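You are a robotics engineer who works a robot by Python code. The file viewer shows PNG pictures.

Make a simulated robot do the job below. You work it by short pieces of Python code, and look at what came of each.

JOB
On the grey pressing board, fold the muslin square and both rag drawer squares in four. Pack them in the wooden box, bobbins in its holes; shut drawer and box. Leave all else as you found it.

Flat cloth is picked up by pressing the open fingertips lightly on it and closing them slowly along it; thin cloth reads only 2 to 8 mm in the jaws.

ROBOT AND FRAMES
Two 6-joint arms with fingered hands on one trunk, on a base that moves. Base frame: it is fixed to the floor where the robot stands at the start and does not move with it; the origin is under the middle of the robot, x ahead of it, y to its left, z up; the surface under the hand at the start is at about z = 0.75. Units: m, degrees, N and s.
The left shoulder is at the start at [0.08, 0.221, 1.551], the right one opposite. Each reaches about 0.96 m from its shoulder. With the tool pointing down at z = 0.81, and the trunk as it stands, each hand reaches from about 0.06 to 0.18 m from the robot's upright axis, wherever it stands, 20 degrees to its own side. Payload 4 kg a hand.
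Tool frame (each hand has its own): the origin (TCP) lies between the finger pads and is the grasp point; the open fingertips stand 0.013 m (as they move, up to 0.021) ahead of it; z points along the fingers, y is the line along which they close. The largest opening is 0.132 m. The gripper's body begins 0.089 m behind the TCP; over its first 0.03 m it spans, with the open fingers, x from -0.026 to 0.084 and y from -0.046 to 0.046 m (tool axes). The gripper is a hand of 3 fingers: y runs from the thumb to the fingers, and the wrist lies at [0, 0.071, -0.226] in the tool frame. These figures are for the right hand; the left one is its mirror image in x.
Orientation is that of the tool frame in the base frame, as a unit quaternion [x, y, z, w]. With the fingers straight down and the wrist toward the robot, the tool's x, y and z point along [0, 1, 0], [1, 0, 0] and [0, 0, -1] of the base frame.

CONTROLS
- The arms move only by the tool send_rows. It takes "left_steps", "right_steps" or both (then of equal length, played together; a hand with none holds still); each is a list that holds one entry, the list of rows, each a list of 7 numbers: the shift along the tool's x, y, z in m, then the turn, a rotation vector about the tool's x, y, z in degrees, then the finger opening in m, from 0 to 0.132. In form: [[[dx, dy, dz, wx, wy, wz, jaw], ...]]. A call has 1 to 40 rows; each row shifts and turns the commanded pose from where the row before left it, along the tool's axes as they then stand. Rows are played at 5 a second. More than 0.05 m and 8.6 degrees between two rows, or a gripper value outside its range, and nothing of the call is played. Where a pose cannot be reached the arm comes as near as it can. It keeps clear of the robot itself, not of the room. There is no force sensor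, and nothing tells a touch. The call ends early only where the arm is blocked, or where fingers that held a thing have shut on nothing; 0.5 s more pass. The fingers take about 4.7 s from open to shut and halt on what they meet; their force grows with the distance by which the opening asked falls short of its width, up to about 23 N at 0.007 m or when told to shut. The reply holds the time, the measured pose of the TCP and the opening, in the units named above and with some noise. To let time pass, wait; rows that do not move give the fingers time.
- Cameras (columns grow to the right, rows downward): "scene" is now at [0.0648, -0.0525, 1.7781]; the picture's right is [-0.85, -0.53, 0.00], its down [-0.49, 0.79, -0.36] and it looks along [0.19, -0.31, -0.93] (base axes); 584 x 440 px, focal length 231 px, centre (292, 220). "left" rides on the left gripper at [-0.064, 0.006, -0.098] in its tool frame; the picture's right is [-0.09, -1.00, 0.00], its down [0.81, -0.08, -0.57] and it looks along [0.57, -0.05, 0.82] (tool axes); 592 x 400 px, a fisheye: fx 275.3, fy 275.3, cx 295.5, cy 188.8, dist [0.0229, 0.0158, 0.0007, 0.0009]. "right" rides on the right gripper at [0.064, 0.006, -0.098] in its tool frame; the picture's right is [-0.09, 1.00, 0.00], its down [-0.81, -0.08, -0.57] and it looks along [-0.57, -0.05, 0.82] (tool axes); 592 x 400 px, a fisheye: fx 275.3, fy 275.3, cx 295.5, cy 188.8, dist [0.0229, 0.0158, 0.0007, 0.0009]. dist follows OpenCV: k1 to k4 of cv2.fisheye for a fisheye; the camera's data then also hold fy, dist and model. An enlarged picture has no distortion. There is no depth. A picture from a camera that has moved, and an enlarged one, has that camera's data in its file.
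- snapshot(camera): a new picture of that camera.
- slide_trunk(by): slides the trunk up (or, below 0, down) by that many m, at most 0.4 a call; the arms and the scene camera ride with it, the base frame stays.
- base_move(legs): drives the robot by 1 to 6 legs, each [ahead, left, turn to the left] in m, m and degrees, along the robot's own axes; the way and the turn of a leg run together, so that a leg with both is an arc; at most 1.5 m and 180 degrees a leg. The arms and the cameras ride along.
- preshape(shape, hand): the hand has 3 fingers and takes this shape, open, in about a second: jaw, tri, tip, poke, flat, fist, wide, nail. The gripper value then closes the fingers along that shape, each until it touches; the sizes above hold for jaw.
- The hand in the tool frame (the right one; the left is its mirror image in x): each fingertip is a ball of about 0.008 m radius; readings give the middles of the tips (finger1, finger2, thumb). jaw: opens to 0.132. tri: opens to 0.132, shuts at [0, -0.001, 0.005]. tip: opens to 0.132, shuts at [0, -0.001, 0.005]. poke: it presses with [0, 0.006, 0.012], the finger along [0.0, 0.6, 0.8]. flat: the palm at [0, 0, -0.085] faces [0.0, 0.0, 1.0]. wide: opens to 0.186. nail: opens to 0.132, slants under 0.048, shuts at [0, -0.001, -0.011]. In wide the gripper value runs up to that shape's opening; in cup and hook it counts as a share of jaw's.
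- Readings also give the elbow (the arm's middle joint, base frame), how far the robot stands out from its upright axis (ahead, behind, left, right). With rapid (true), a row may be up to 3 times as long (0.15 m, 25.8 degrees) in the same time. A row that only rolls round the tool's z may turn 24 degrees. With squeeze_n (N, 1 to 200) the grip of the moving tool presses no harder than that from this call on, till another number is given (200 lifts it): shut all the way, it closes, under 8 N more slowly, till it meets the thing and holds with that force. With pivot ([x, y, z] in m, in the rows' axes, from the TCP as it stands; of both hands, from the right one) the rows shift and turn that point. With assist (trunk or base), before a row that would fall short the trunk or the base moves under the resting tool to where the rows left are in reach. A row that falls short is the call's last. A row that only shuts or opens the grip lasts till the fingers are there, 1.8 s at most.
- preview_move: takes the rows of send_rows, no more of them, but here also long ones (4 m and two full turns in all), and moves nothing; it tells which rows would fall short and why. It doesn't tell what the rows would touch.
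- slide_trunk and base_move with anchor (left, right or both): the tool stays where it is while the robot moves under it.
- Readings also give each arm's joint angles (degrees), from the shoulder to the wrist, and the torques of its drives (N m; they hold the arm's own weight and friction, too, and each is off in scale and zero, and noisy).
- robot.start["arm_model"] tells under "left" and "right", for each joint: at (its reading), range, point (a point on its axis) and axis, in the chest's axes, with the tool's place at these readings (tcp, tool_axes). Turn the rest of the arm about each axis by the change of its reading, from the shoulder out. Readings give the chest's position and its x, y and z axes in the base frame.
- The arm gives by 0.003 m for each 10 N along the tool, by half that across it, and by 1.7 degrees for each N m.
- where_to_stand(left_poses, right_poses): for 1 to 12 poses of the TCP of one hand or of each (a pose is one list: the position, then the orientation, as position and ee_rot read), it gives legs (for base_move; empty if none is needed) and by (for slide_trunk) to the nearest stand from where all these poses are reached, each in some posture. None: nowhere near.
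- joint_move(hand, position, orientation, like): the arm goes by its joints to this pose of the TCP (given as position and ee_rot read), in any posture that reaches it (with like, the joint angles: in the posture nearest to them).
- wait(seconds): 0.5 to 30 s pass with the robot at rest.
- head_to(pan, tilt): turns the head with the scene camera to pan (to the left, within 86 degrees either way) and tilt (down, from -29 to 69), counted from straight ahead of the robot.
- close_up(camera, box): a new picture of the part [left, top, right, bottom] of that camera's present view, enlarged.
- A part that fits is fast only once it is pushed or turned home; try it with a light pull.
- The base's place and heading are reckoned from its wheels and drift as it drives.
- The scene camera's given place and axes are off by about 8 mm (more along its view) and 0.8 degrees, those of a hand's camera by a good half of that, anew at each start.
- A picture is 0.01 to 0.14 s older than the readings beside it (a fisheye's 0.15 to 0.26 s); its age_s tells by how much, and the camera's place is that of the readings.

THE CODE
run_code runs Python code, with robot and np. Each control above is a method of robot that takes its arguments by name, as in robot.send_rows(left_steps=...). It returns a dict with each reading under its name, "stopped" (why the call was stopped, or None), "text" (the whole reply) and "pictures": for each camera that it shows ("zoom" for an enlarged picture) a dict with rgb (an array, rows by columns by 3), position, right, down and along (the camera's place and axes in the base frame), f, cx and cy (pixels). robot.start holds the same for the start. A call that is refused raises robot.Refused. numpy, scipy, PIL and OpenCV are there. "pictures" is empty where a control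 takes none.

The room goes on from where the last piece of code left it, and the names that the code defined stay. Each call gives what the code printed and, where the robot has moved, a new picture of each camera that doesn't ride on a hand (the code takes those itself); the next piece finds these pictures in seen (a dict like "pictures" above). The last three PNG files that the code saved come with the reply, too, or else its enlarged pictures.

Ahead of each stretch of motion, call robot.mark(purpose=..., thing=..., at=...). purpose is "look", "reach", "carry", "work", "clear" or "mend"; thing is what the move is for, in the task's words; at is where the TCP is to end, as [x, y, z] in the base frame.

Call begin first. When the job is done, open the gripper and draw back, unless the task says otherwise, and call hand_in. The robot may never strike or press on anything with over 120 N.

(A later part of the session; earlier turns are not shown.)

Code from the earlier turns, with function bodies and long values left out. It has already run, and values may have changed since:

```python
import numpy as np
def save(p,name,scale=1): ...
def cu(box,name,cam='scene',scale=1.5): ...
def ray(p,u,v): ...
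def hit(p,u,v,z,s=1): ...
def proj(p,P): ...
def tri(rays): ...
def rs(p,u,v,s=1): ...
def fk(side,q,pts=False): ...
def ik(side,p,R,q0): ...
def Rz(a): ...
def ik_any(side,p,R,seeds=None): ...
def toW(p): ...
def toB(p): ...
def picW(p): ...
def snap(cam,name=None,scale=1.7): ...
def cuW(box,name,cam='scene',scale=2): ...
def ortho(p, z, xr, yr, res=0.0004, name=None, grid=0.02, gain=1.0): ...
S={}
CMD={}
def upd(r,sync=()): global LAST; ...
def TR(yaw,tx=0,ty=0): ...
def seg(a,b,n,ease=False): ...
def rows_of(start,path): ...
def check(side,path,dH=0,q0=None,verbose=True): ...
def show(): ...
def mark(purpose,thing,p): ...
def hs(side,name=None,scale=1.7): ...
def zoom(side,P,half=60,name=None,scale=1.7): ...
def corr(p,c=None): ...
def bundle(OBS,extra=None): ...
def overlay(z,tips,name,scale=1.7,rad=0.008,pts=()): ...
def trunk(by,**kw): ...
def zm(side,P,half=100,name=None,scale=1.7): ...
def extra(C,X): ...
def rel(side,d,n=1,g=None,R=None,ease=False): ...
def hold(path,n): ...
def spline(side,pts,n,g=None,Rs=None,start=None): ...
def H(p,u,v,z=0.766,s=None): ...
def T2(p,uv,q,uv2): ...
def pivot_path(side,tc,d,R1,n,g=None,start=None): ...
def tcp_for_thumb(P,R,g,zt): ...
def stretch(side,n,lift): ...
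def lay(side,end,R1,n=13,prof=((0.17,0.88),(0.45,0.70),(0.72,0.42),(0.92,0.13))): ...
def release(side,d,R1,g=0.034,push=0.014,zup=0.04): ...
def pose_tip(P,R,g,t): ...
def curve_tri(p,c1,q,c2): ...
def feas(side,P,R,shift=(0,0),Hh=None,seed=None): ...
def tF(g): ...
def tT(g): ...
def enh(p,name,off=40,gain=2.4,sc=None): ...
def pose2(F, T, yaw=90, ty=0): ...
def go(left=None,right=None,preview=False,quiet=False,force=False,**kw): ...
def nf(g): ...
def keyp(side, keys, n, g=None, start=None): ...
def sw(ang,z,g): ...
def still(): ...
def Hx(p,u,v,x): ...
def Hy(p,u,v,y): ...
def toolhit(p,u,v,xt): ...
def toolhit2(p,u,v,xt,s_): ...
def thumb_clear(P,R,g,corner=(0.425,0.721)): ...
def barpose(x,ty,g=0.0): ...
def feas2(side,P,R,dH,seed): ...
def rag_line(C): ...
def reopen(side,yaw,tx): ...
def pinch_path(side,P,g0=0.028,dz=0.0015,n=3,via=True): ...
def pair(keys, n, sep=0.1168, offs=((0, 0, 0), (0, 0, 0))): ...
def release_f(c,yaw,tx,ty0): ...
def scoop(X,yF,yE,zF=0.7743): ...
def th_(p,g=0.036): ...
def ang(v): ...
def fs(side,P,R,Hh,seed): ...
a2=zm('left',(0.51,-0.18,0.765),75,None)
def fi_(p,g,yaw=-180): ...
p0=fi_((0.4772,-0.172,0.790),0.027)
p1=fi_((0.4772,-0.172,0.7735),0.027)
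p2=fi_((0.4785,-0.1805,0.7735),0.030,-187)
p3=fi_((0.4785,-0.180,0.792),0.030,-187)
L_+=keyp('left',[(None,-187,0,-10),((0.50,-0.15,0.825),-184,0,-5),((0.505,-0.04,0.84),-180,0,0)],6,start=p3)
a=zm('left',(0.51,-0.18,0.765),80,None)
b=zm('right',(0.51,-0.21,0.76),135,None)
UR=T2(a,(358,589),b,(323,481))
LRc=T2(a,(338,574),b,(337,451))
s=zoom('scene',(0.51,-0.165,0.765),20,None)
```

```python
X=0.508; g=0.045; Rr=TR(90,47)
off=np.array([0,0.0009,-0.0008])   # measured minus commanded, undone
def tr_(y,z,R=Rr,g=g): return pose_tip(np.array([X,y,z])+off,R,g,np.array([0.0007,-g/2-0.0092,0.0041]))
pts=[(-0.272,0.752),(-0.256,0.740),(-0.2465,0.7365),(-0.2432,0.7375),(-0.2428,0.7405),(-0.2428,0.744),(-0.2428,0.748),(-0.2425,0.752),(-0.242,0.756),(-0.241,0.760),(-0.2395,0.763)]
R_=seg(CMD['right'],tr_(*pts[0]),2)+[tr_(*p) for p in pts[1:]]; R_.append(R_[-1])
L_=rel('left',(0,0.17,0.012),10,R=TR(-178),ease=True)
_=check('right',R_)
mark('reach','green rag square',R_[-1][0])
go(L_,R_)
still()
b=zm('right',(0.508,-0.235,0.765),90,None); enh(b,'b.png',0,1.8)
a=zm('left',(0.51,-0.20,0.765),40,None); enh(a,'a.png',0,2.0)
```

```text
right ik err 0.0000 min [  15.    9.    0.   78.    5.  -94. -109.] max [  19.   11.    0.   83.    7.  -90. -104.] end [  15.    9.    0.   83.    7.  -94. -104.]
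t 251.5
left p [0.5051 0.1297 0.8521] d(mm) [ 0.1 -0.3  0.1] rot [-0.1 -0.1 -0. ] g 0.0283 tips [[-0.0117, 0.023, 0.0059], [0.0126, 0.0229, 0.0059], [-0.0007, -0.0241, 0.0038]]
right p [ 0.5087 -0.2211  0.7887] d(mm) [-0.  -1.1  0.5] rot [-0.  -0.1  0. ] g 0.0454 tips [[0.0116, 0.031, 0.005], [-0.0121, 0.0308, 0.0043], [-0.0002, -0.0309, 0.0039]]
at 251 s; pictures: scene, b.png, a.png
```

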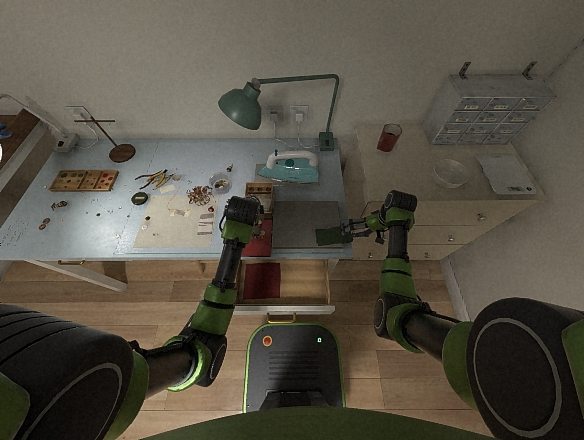

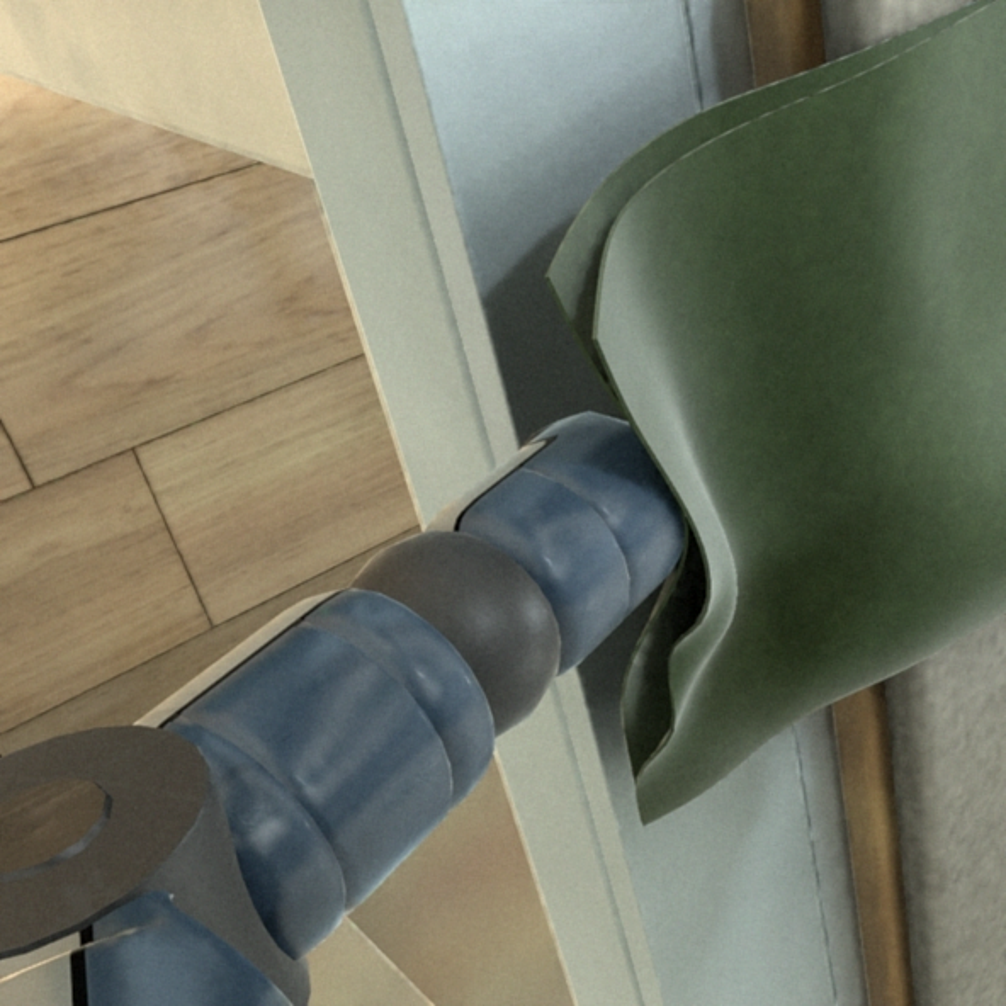

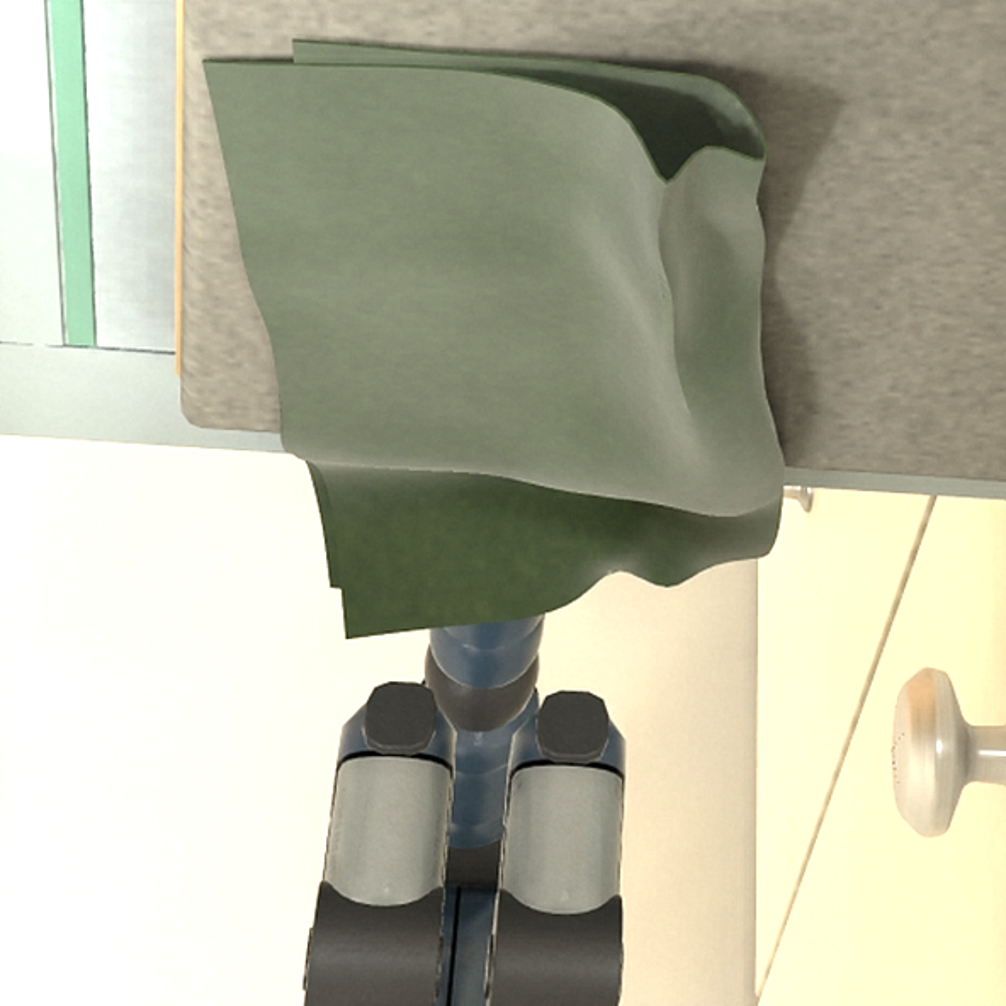

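```python
print('thumb',S['right']['p']+S['right']['R']@S['right']['tips'][2])
print('UR',T2(a,(346,637),b,(594,337)),'LR',T2(a,(330,588),b,(547,275)),'SR',T2(a,(770,554),b,(641,824)))
curve_tri(a,[(430,626),(490,621),(540,612),(580,592),(615,572)],b,[(594,337),(620,400),(655,460),(685,510),(703,560),(706,600),(690,630),(672,660)])
for uv in[(640,440),(670,490),(688,540),(660,600)]: print(uv,Hx(b,*uv,0.500),Hx(b,*uv,0.508),Hx(b,*uv,0.516))
```

```text
thumb [ 0.509  -0.2393  0.7635]
UR (array([ 0.4857, -0.2408,  0.7745]), 0.9) LR (array([ 0.4823, -0.2399,  0.7681]), 0.9) SR (array([ 0.551 , -0.2393,  0.7592]), 1.4)
(430, 626) [ 0.4992 -0.237   0.7743] 0.0 (np.float64(664.0), np.float64(474.0))
(490, 621) [ 0.5082 -0.2347  0.7741] 0.0 (np.float64(699.0), np.float64(548.0))
(540, 612) [ 0.5157 -0.2346  0.7725] 0.0 (np.float64(702.0), np.float64(607.0))
(580, 592) [ 0.5218 -0.2358  0.7688] 0.0 (np.float64(678.0), np.float64(649.0))
(615, 572) [ 0.5264 -0.2347  0.7656] 0.8 (np.float64(672.0), np.float64(660.0))
(640, 440) [ 0.5    -0.2335  0.7664] [ 0.508  -0.2252  0.7535] [ 0.516  -0.2169  0.7407]
(670, 490) [ 0.5    -0.2376  0.7757] [ 0.508  -0.2299  0.7641] [ 0.516  -0.2221  0.7525]
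(688, 540) [ 0.5    -0.2418  0.783 ] [ 0.508  -0.2346  0.7725] [ 0.516  -0.2275  0.7619]
(660, 600) [ 0.5    -0.2485  0.7876] [ 0.508  -0.2422  0.7777] [ 0.516  -0.236   0.7678]
at 251 s; pictures: none, as the robot has not moved
```

```python
n=9; R_=[]
for i in range(1,n+1):
    u=i/n; y=-0.2395+0.0095*min(1,u*1.2); z=0.763+0.0145*min(1,u*1.25); tx=47-41*u; g=0.045*(1-u)
    p=tr_(y,z,TR(90,tx),g); R_.append(p); print(np.round(p[0]+p[1]@tF(g),4),round(g,3),round(tx))
R_.append(R_[-1])
go(None,R_)
still()
b=zm('right',(0.508,-0.222,0.778),90,None); enh(b,'b.png',0,1.8)
a=zm('left',(0.51,-0.19,0.765),42,None); enh(a,'a.png',0,2.0)
```

```text
[ 0.5087 -0.1945  0.8022] 0.04 42
[ 0.5087 -0.1943  0.7976] 0.035 38
[ 0.5087 -0.1949  0.7934] 0.03 33
[ 0.5087 -0.1961  0.7898] 0.025 29
[ 0.5087 -0.198   0.7867] 0.02 24
[ 0.5087 -0.2004  0.7843] 0.015 20
[ 0.5087 -0.2032  0.7825] 0.01 15
[ 0.5087 -0.2071  0.7799] 0.005 11
[ 0.5087 -0.2119  0.7776] 0.0 6
t 254.0
left p [0.505  0.1298 0.8521] d(mm) [ 0.  -0.2  0.1] rot [-0.1 -0.2 -0.1] g 0.0283 tips [[-0.0117, 0.023, 0.0059], [0.0126, 0.0229, 0.0059], [-0.0007, -0.0241, 0.0038]]
right p [ 0.5081 -0.2214  0.7828] d(mm) [-0.6 -1.   1.1] rot [-0.  -0.1  0. ] g 0.0 tips [[0.0123, 0.006, 0.0066], [-0.0126, 0.0054, 0.0073], [-0.0006, -0.006, 0.0056]]
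at 255 s; pictures: scene, b.png, a.png
```

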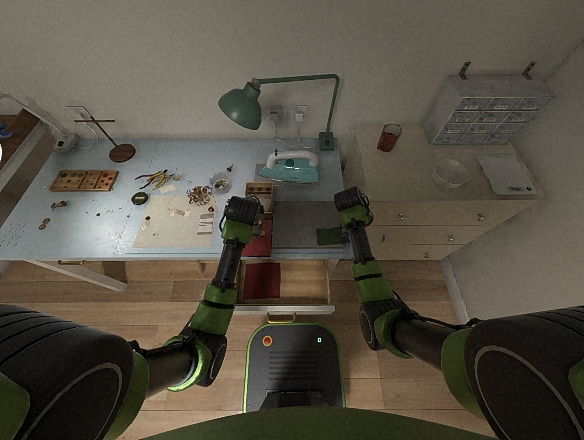

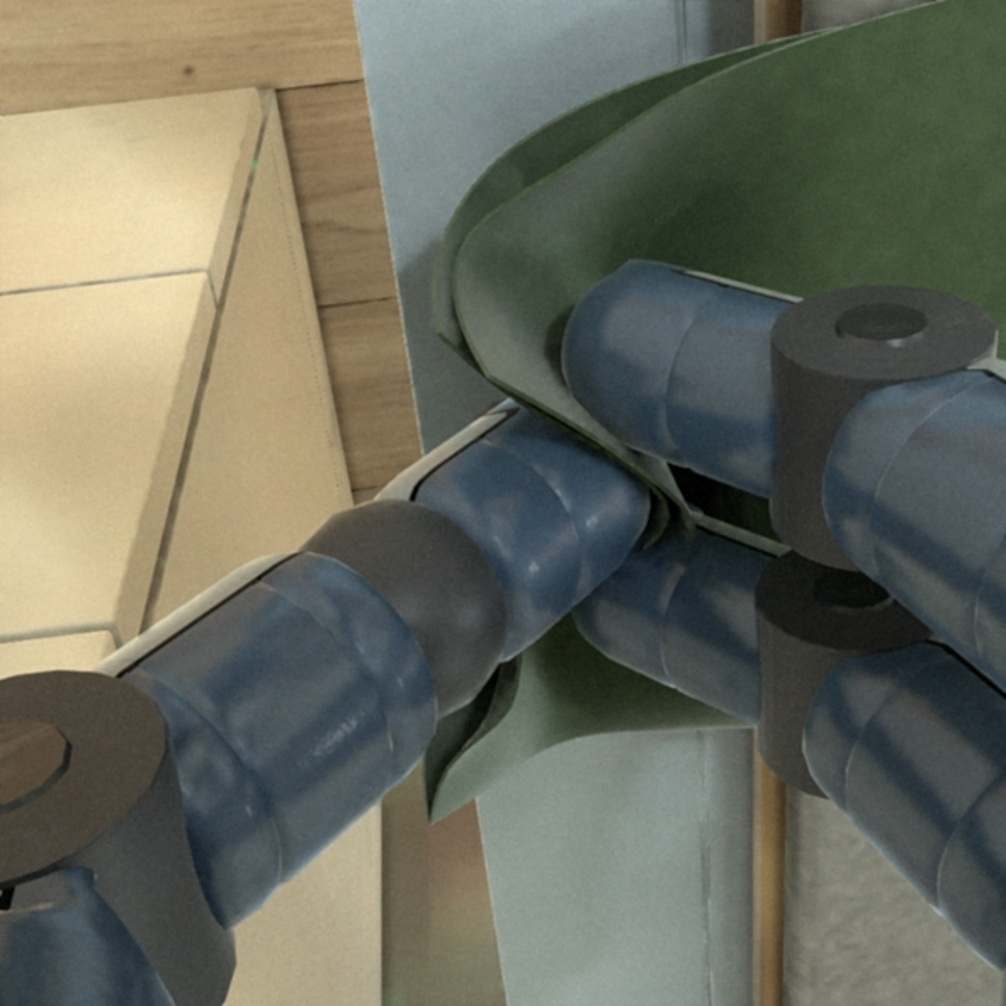

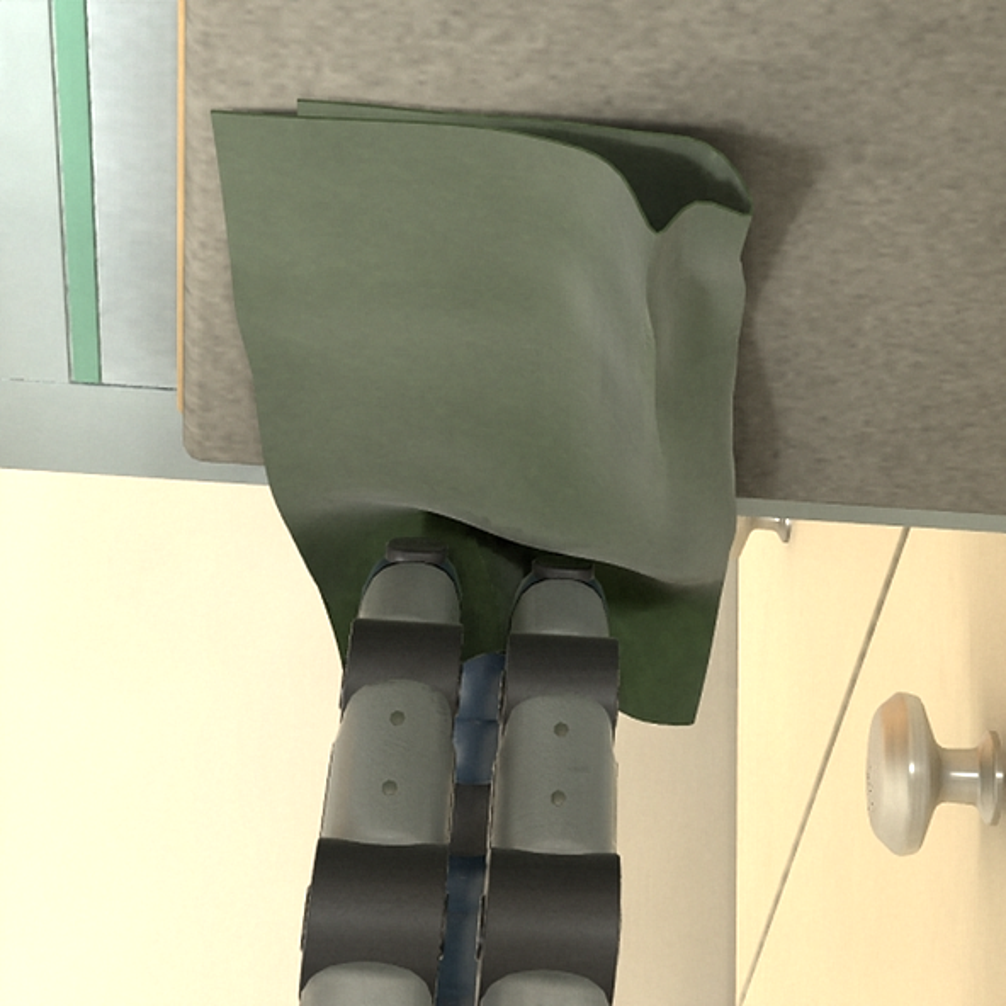

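```python
c=CMD['right']
go(None,[(c[0],c[1],0.0)],squeeze_n=15)
still()
b=zm('right',(0.508,-0.222,0.778),40,None); enh(b,'b.png',0,2.0)
```

```text
t 256.1
left p [0.5051 0.1299 0.852 ] d(mm) [ 0.1 -0.1 -0. ] rot [-0.1 -0.2 -0.1] g 0.0283 tips [[-0.0117, 0.023, 0.0059], [0.0126, 0.0229, 0.0059], [-0.0007, -0.0241, 0.0038]]
right p [ 0.5081 -0.2213  0.7827] d(mm) [-0.6 -0.9  1. ] rot [-0.  -0.1  0. ] g 0.0 tips [[0.0123, 0.0041, 0.0066], [-0.0116, 0.0026, 0.0063], [0.0002, -0.0056, 0.005]]
at 257 s; pictures: scene, b.png
```

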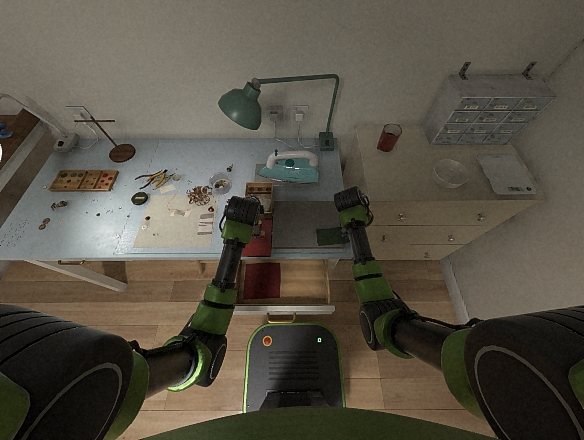

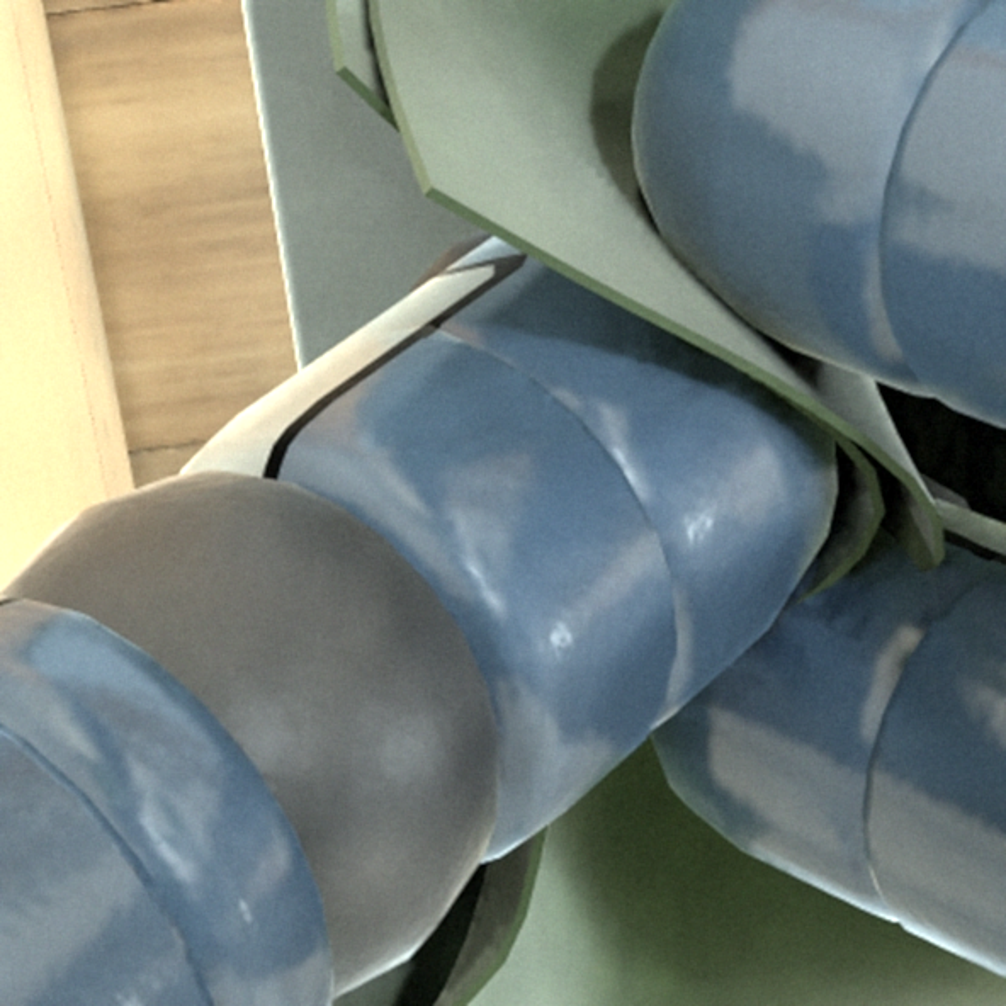

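```python
R_=keyp('right',[(None,90,6,0),((0.507,-0.207,0.803),90,3,-3),((0.505,-0.185,0.827),91,-1,-6),((0.503,-0.157,0.843),92,-5,-9),((0.501,-0.133,0.835),93,-8,-9),((0.499,-0.118,0.815),94,-11,-7),((0.498,-0.113,0.804),95,-12,-6)],15)
R_.append(R_[-1])
_=check('right',R_)
r=go(None,R_,preview=True)
if 'every row is in reach' in r['text']:
    mark('work','green rag square',(0.497,-0.108,0.789))
    go(None,R_); still()
    a=zm('left',(0.505,-0.12,0.78),48,None); enh(a,'a.png',0,2.0)
    b=zm('right',(0.505,-0.125,0.775),130,None); enh(b,'b.png',0,2.0)
```

```text
right ik err 0.0000 min [ -30.    5.    0.   84.  -52. -110.  -87.] max [  -8.   10.    0.   99.  -36. -100.  -74.] end [ -30.   10.    0.   84.  -52. -110.  -74.]
every row is in reach
right fingertips at the last pose, as now bent (base frame): [[0.437, -0.511, 0.796], [0.46, -0.513, 0.799], [0.447, -0.521, 0.801]]
t 260.3
left p [0.5051 0.1302 0.852 ] d(mm) [ 0.1  0.2 -0. ] rot [-0.1 -0.2 -0.1] g 0.0283 tips [[-0.0117, 0.023, 0.0059], [0.0126, 0.0229, 0.0059], [-0.0007, -0.0241, 0.0038]]
right p [ 0.4976 -0.1136  0.8044] d(mm) [-0.4 -0.6  0.4] rot [-0.2 -0.1 -0.1] g 0.0 tips [[0.0123, 0.0041, 0.0066], [-0.0123, 0.0036, 0.006], [0.0002, -0.0056, 0.005]]
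at 261 s; pictures: scene, a.png, b.png
```

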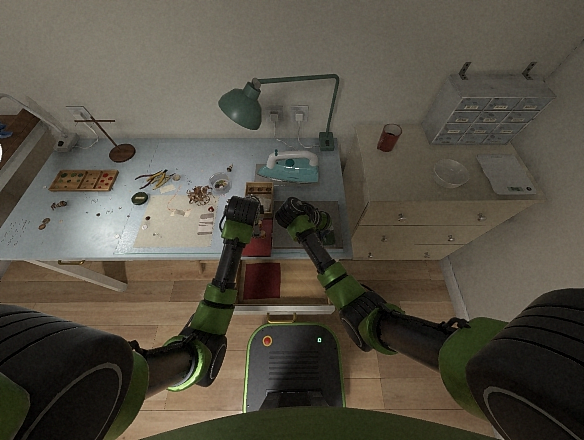

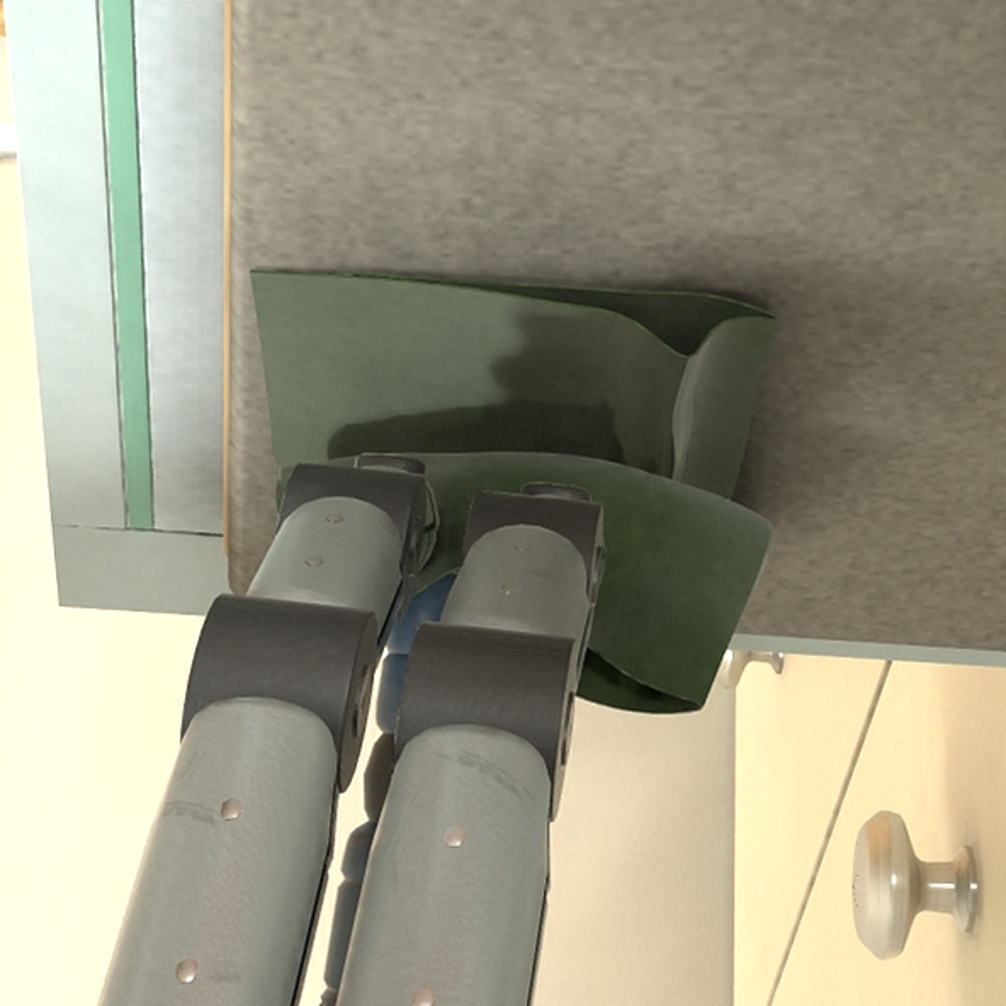

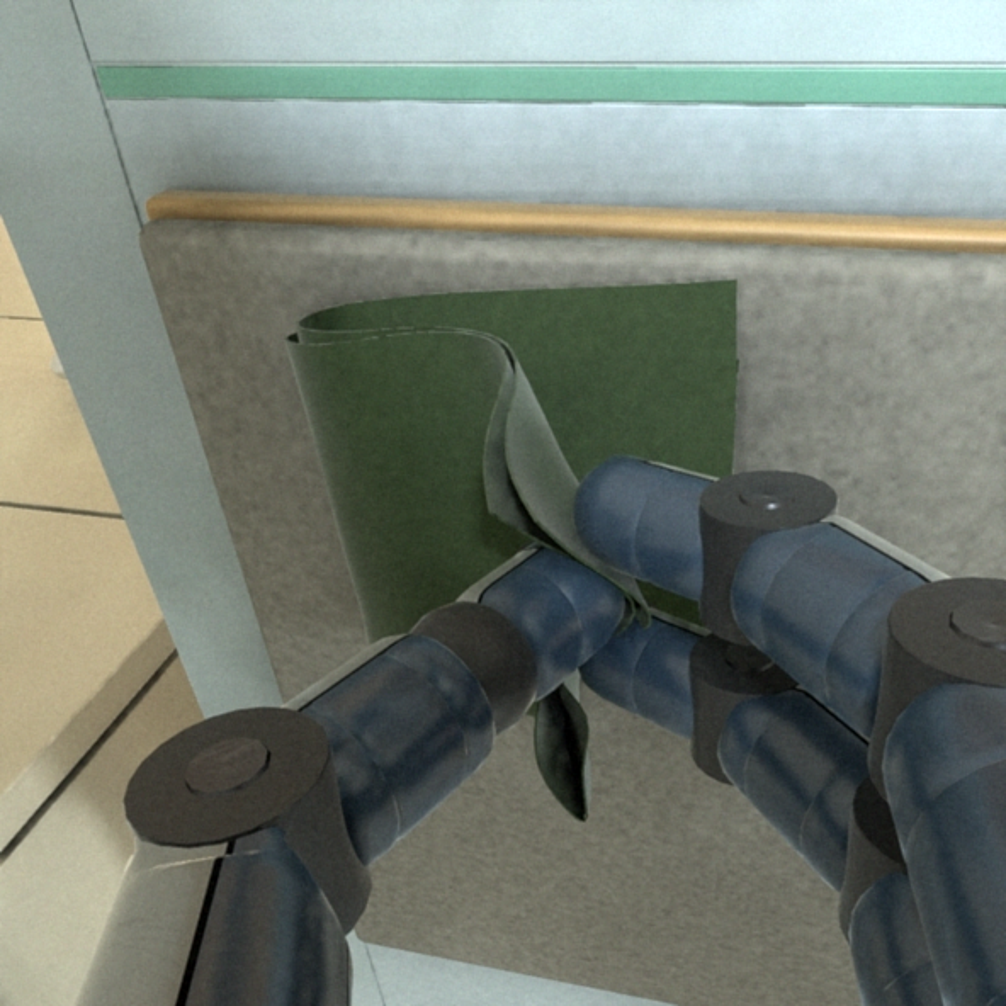

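```python
print('UL',T2(a,(251,269),b,(736,281)),'SL',H(a,776,317,0.772),'LL',H(b,739,359,0.766),'edge',H(b,735,450,0.766))
print('fold',H(b,288,338,0.770),H(b,368,635,0.770),'SR',T2(a,(701,708),b,(585,821)),'corner',Hy(b,489,512,-0.13),Hx(b,489,512,0.478))
```

```text
UL (array([ 0.4635, -0.1001,  0.7658]), 0.6) SL [ 0.5383 -0.0934  0.772 ] LL [ 0.4741 -0.0984  0.766 ] edge [ 0.4892 -0.0976  0.766 ]
fold [ 0.4729 -0.1705  0.77  ] [ 0.535  -0.1684  0.77  ] SR (array([ 0.5302, -0.1139,  0.814 ]), 1.1) corner [ 0.4857 -0.13    0.7963] [ 0.478  -0.1258  0.8083]
at 261 s; pictures: none, as the robot has not moved
```

```python
Rr=TR(95,-14,-4)
p1=(np.array((0.4975,-0.1115,0.796)),TR(95,-13,-5),0.0); p2=(np.array((0.497,-0.1095,0.788)),Rr,0.0)
Tth=p2[0]+Rr@tT(0.0)
R_=[p1,p2,p2]
for i,(g,tx) in enumerate([(0.012,-12),(0.018,-9),(0.024,-6),(0.030,-3),(0.036,0)]):
    R_.append(pose_tip(Tth+[0,0.0006*i,0],TR(95,tx,-4),g,tT(g)))
c=R_[-1]
R_+=keyp('right',[(None,95,0,-4),(c[0]+[0,-0.003,0.022],96,0,-6),(c[0]+[-0.005,-0.05,0.055],105,2,-7),((0.48,-0.24,0.865),120,3,-5)],9,start=c); R_.append(R_[-1])
_=check('right',R_)
go(None,R_,squeeze_n=200); still()
a=zm('left',(0.505,-0.13,0.77),42,None); enh(a,'a.png',0,2.0)
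b=zm('right',(0.505,-0.135,0.77),60,None); enh(b,'b.png',0,2.0)
s=zoom('scene',(0.505,-0.135,0.77),18,None); enh(s,'s.png',0,2.0)
```

```text
right ik err 0.0000 min [ -31.   -4.    0.   78.  -52. -110. -118.] max [ -5.  12.   0. 115. -33. -87. -72.] end [  -5.   -4.    0.  115.  -33.  -87. -118.]
t 265.2
left p [0.5051 0.1297 0.8521] d(mm) [ 0.1 -0.3  0.1] rot [-0.1 -0.2 -0.1] g 0.0283 tips [[-0.0117, 0.023, 0.0059], [0.0126, 0.0229, 0.0059], [-0.0007, -0.0241, 0.0038]]
right p [ 0.4791 -0.2403  0.8653] d(mm) [-0.9 -0.3  0.3] rot [ 0.  -0.  -0.2] g 0.0361 tips [[0.0117, 0.0263, 0.0056], [-0.012, 0.0256, 0.005], [-0.0004, -0.0266, 0.0041]]
at 265 s; pictures: scene, a.png, b.png, s.png
```

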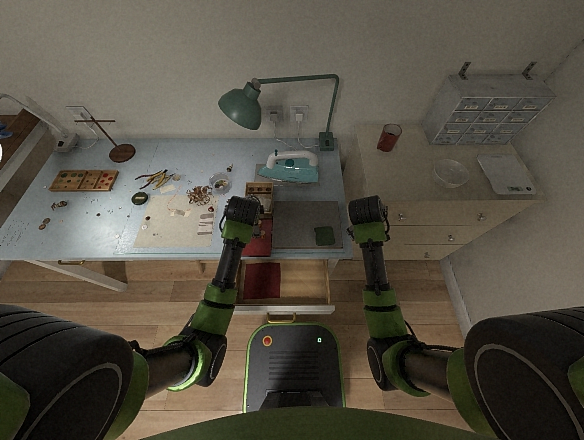

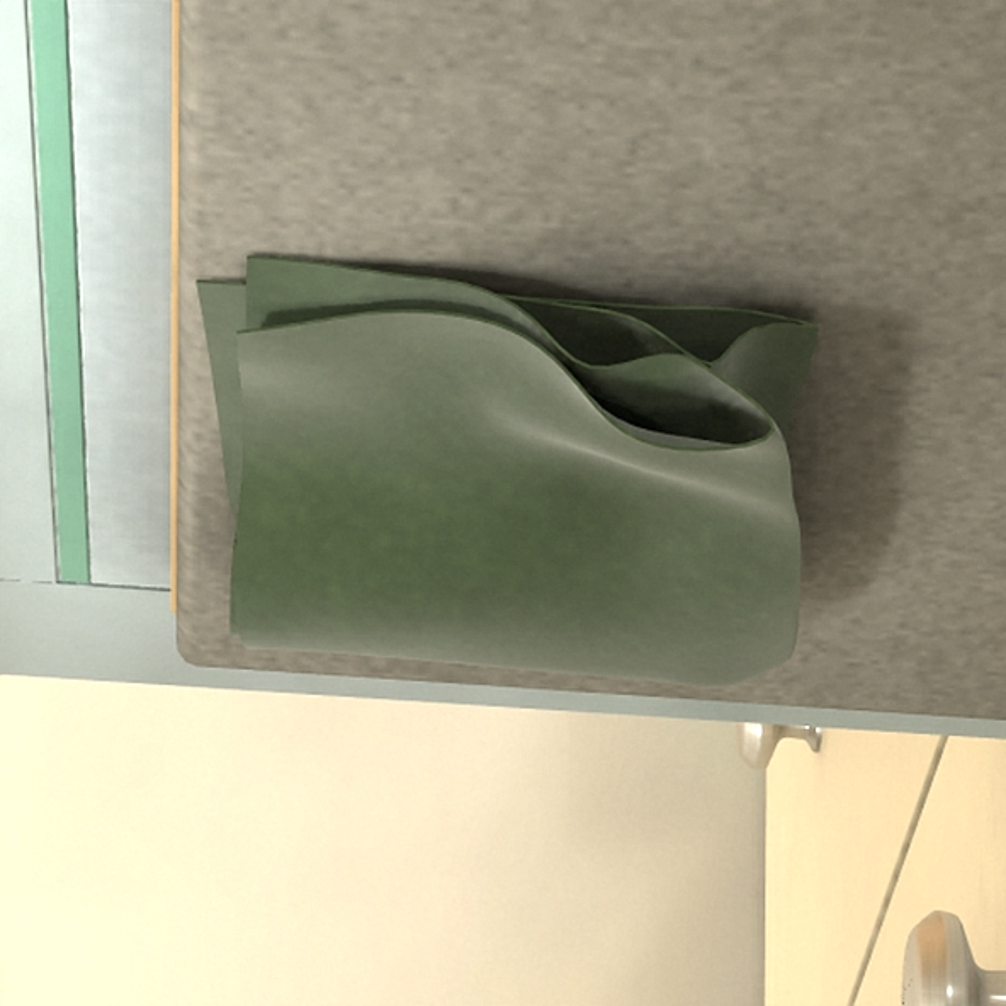

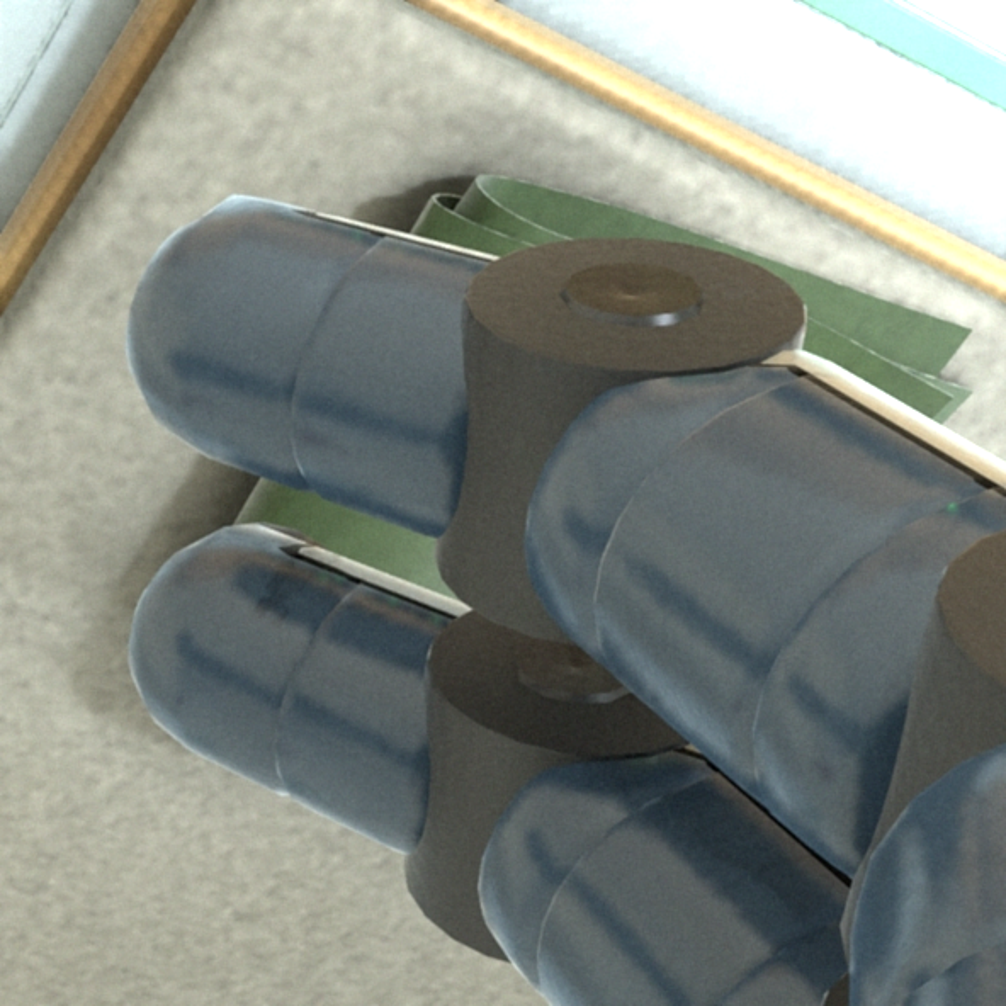

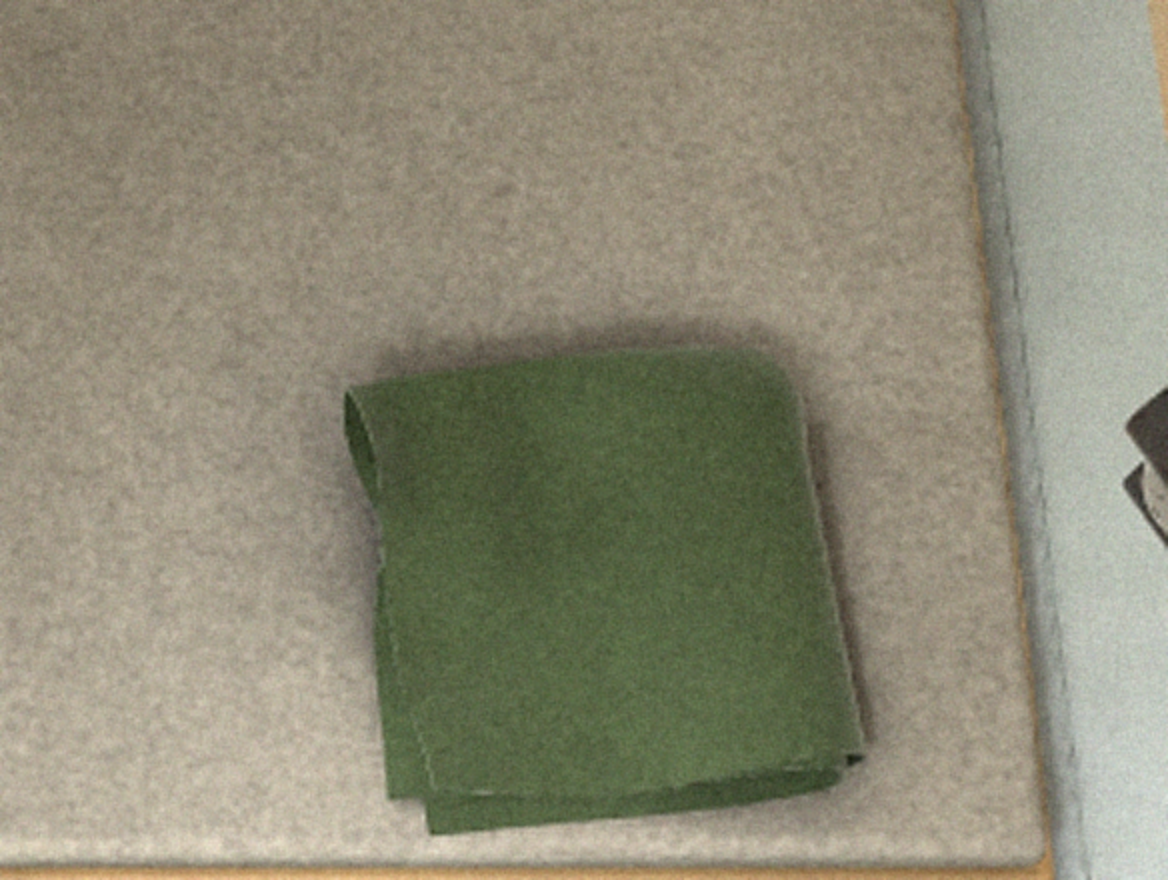

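```python
print('fold',H(s,862,757,0.770),H(s,803,395,0.772),H(b,431,198,0.77),H(b,237,522,0.771))
L_=keyp('left',[(None,-178,0,0),((0.503,0.0,0.862),-140,0,0),((0.503,-0.11,0.852),-108,0,-2),((0.503,-0.158,0.834),-93,0,0)],15,g=0.028)
R_=keyp('right',[(None,120,3,-5),((0.45,-0.32,0.875),135,1,-5),((0.42,-0.38,0.88),150,0,-5)],8,g=0.028)
e,Q=check('left',L_);_=check('right',R_)
_=check('left',[(np.array([0.503,-0.162,0.780]),TR(-91),0)],dH=-0.03,q0=Q[-1])
r=go(L_,R_,preview=True)
```

```text
fold [ 0.4739 -0.1685  0.77  ] [ 0.5373 -0.165   0.772 ] [ 0.4726 -0.1711  0.77  ] [ 0.5165 -0.1668  0.771 ]
left ik err 0.0000 min [ -47.   -0.    0.   46.  -42. -114. -154.] max [-18.  40.   0. 109. -17. -73. -51.] end [ -47.   40.    0.   46.  -30. -113.  -51.]
right ik err 0.0052 min [  -2.  -13.    0.  117.  -32.  -84. -172.] max [  24.   -6.    0.  125.   -4.  -67. -123.] end [  24.  -13.    0.  125.   -4.  -67. -172.]
left ik err 0.0000 min [ -47.   44.    0.   36.  -28. -108.  -46.] max [ -47.   44.    0.   36.  -28. -108.  -46.] end [ -47.   44.    0.   36.  -28. -108.  -46.]
right hand would fall short: row 8 (row 8: joint 6 at its end (1 is at the shoulder); short by 0.004 m and 1.0 degrees; the last pose is in reach with the trunk moved by 0.15 m; with assist the robot looks for a place from which the rows are in reach)
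left fingertips at the last pose, as now bent (base frame): [[0.428, -0.579, 0.829], [0.452, -0.585, 0.829], [0.45, -0.536, 0.831]]
right fingertips at the last pose, as now bent (base frame): [[0.3, -0.758, 0.873], [0.316, -0.74, 0.874], [0.349, -0.782, 0.878]]
at 265 s; pictures: scene
```

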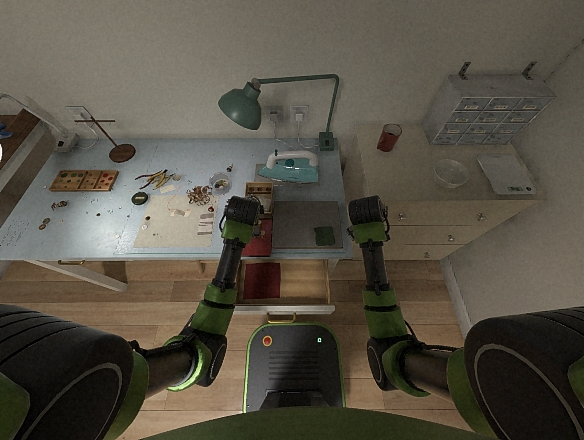

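```python
R_=keyp('right',[(None,120,3,-5),((0.45,-0.32,0.875),132,1,-5),((0.42,-0.38,0.88),142,0,-5)],8,g=0.028)
mark('reach','green rag square',(0.503,-0.159,0.781))
go(L_,R_,quiet=True)
trunk(-0.03); still()
a=zm('left',(0.503,-0.145,0.775),120,None); enh(a,'a.png',0,1.8)
b=zm('right',(0.50,-0.16,0.775),45,None); enh(b,'b.png',0,2.0)
```

```text
None chest [ 0.0054 -0.0055  1.351 ]
left p [ 0.5023 -0.1587  0.8047] d(mm) [-0.7 -0.7  0.7] rot [-0.1 -0.  -0.1] g 0.0269 tips [[-0.0112, 0.0215, 0.0057], [0.0126, 0.0229, 0.0059], [0.0006, -0.0237, 0.0035]]
right p [ 0.4193 -0.381   0.8505] d(mm) [-0.7 -1.   0.5] rot [-0.  -0.1 -0.2] g 0.0274 tips [[0.0123, 0.0222, 0.0052], [-0.0121, 0.0215, 0.0046], [0.0, -0.0222, 0.0044]]
at 270 s; pictures: scene, a.png, b.png
```

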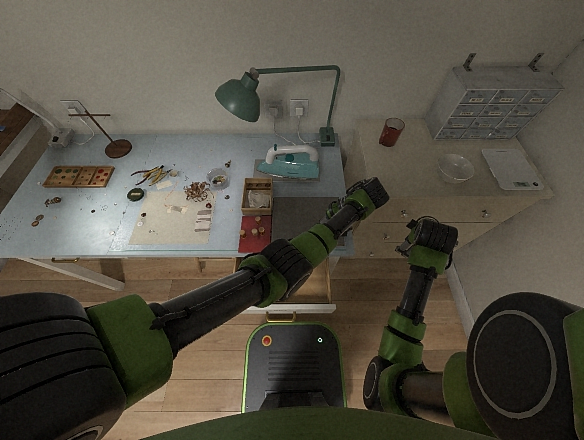

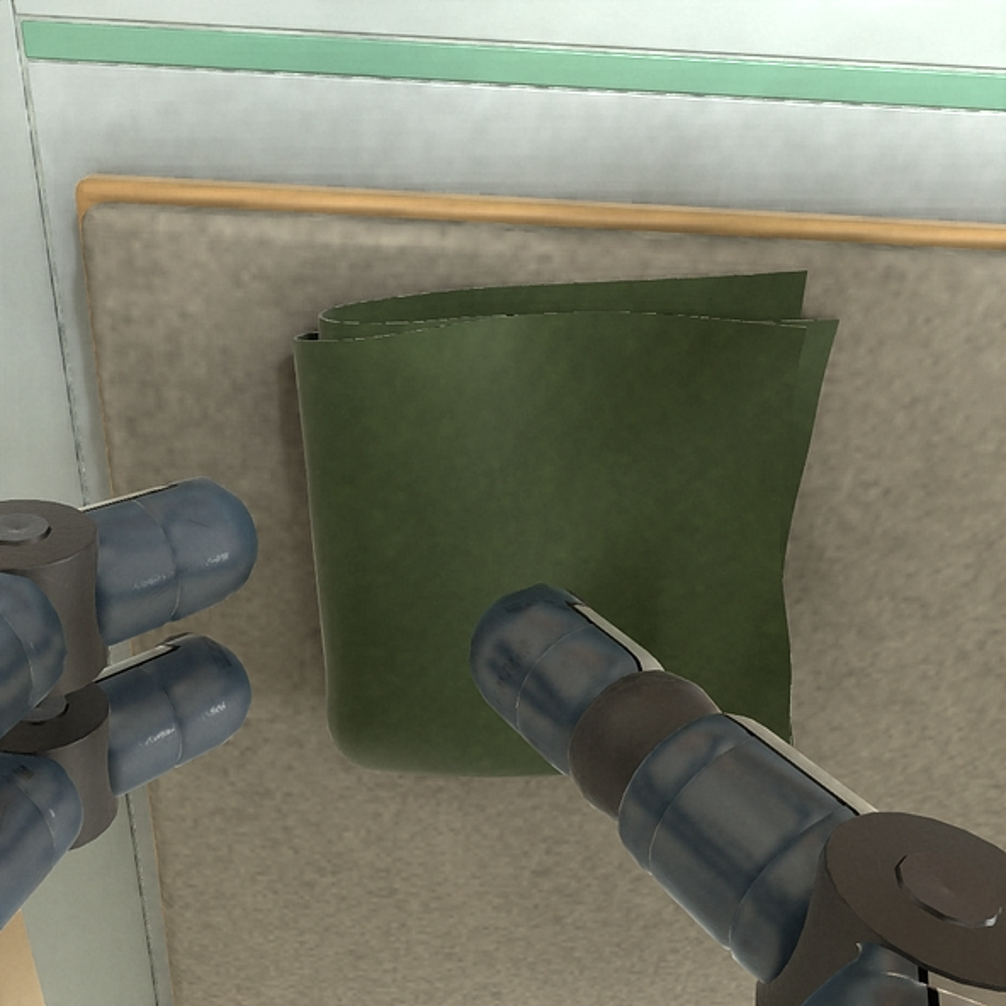

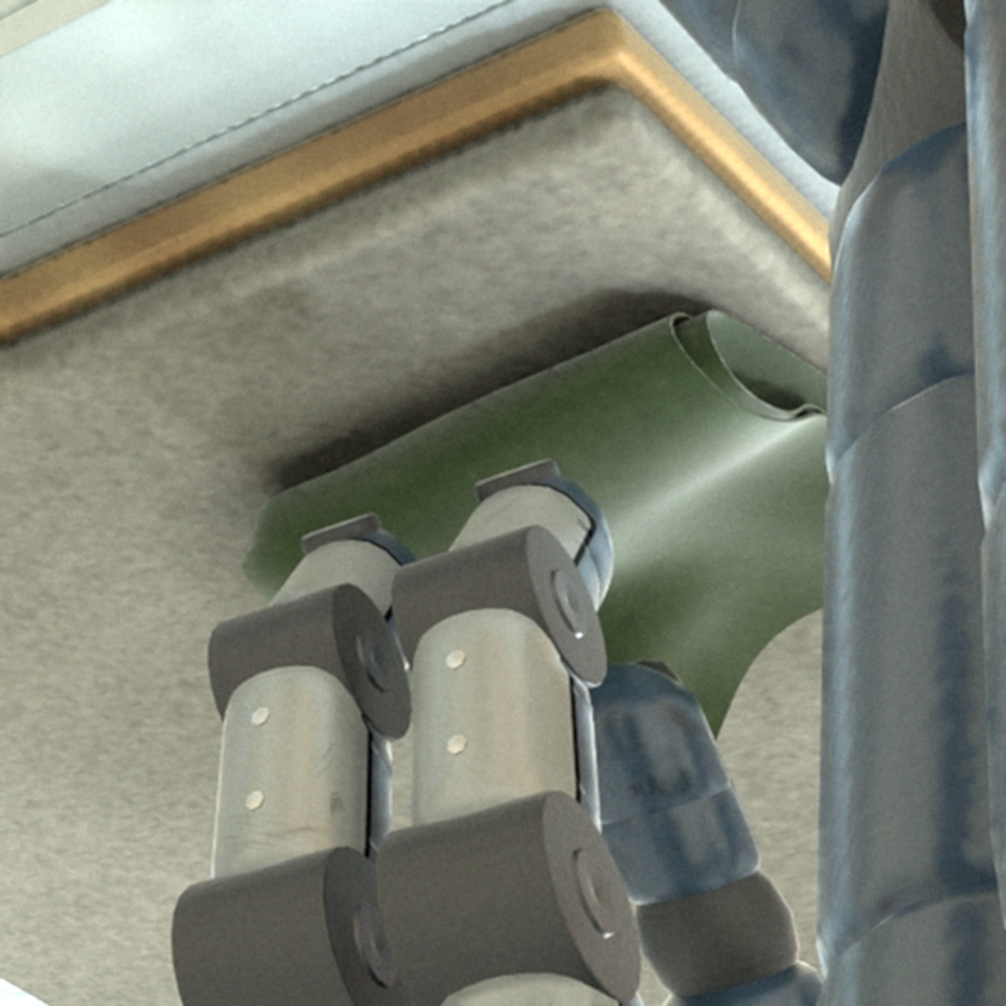

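```python
print(H(a,300,400,0.769),H(a,318,600,0.769),H(a,326,700,0.769))
Rl=TR(-90,0,0); c=CMD['left']
P0=np.array([0.5035,-0.1588,0.7792])
L_=seg(c,(P0,Rl,0.028),4,True)
for i,g in enumerate([0.024,0.020,0.016,0.012,0.008,0.004,0.0]):
    L_.append((P0+[0,(0.028-g)/2,-0.0001*i],Rl,g))
go(L_,None,squeeze_n=12); still()
a=zm('left',(0.503,-0.14,0.775),110,None); enh(a,'a.png',0,2.0)
b=zm('right',(0.50,-0.145,0.775),40,None); enh(b,'b.png',0,2.0)
```

```text
[ 0.4814 -0.1689  0.769 ] [ 0.5141 -0.1663  0.769 ] [ 0.5341 -0.1649  0.769 ]
t 273.0
left p [ 0.5032 -0.1462  0.7792] d(mm) [-0.3 -1.4  0.6] rot [ 0.1  0.1 -0.1] g 0.0073 tips [[-0.0121, 0.0072, 0.0039], [0.0119, 0.0077, 0.0022], [-0.0006, -0.0053, 0.0011]]
right p [ 0.4192 -0.3812  0.8501] d(mm) [-0.8 -1.2  0.1] rot [-0.  -0.1 -0.2] g 0.0274 tips [[0.0123, 0.0222, 0.0052], [-0.0121, 0.0215, 0.0046], [0.0, -0.0222, 0.0044]]
at 273 s; pictures: scene, a.png, b.png
```

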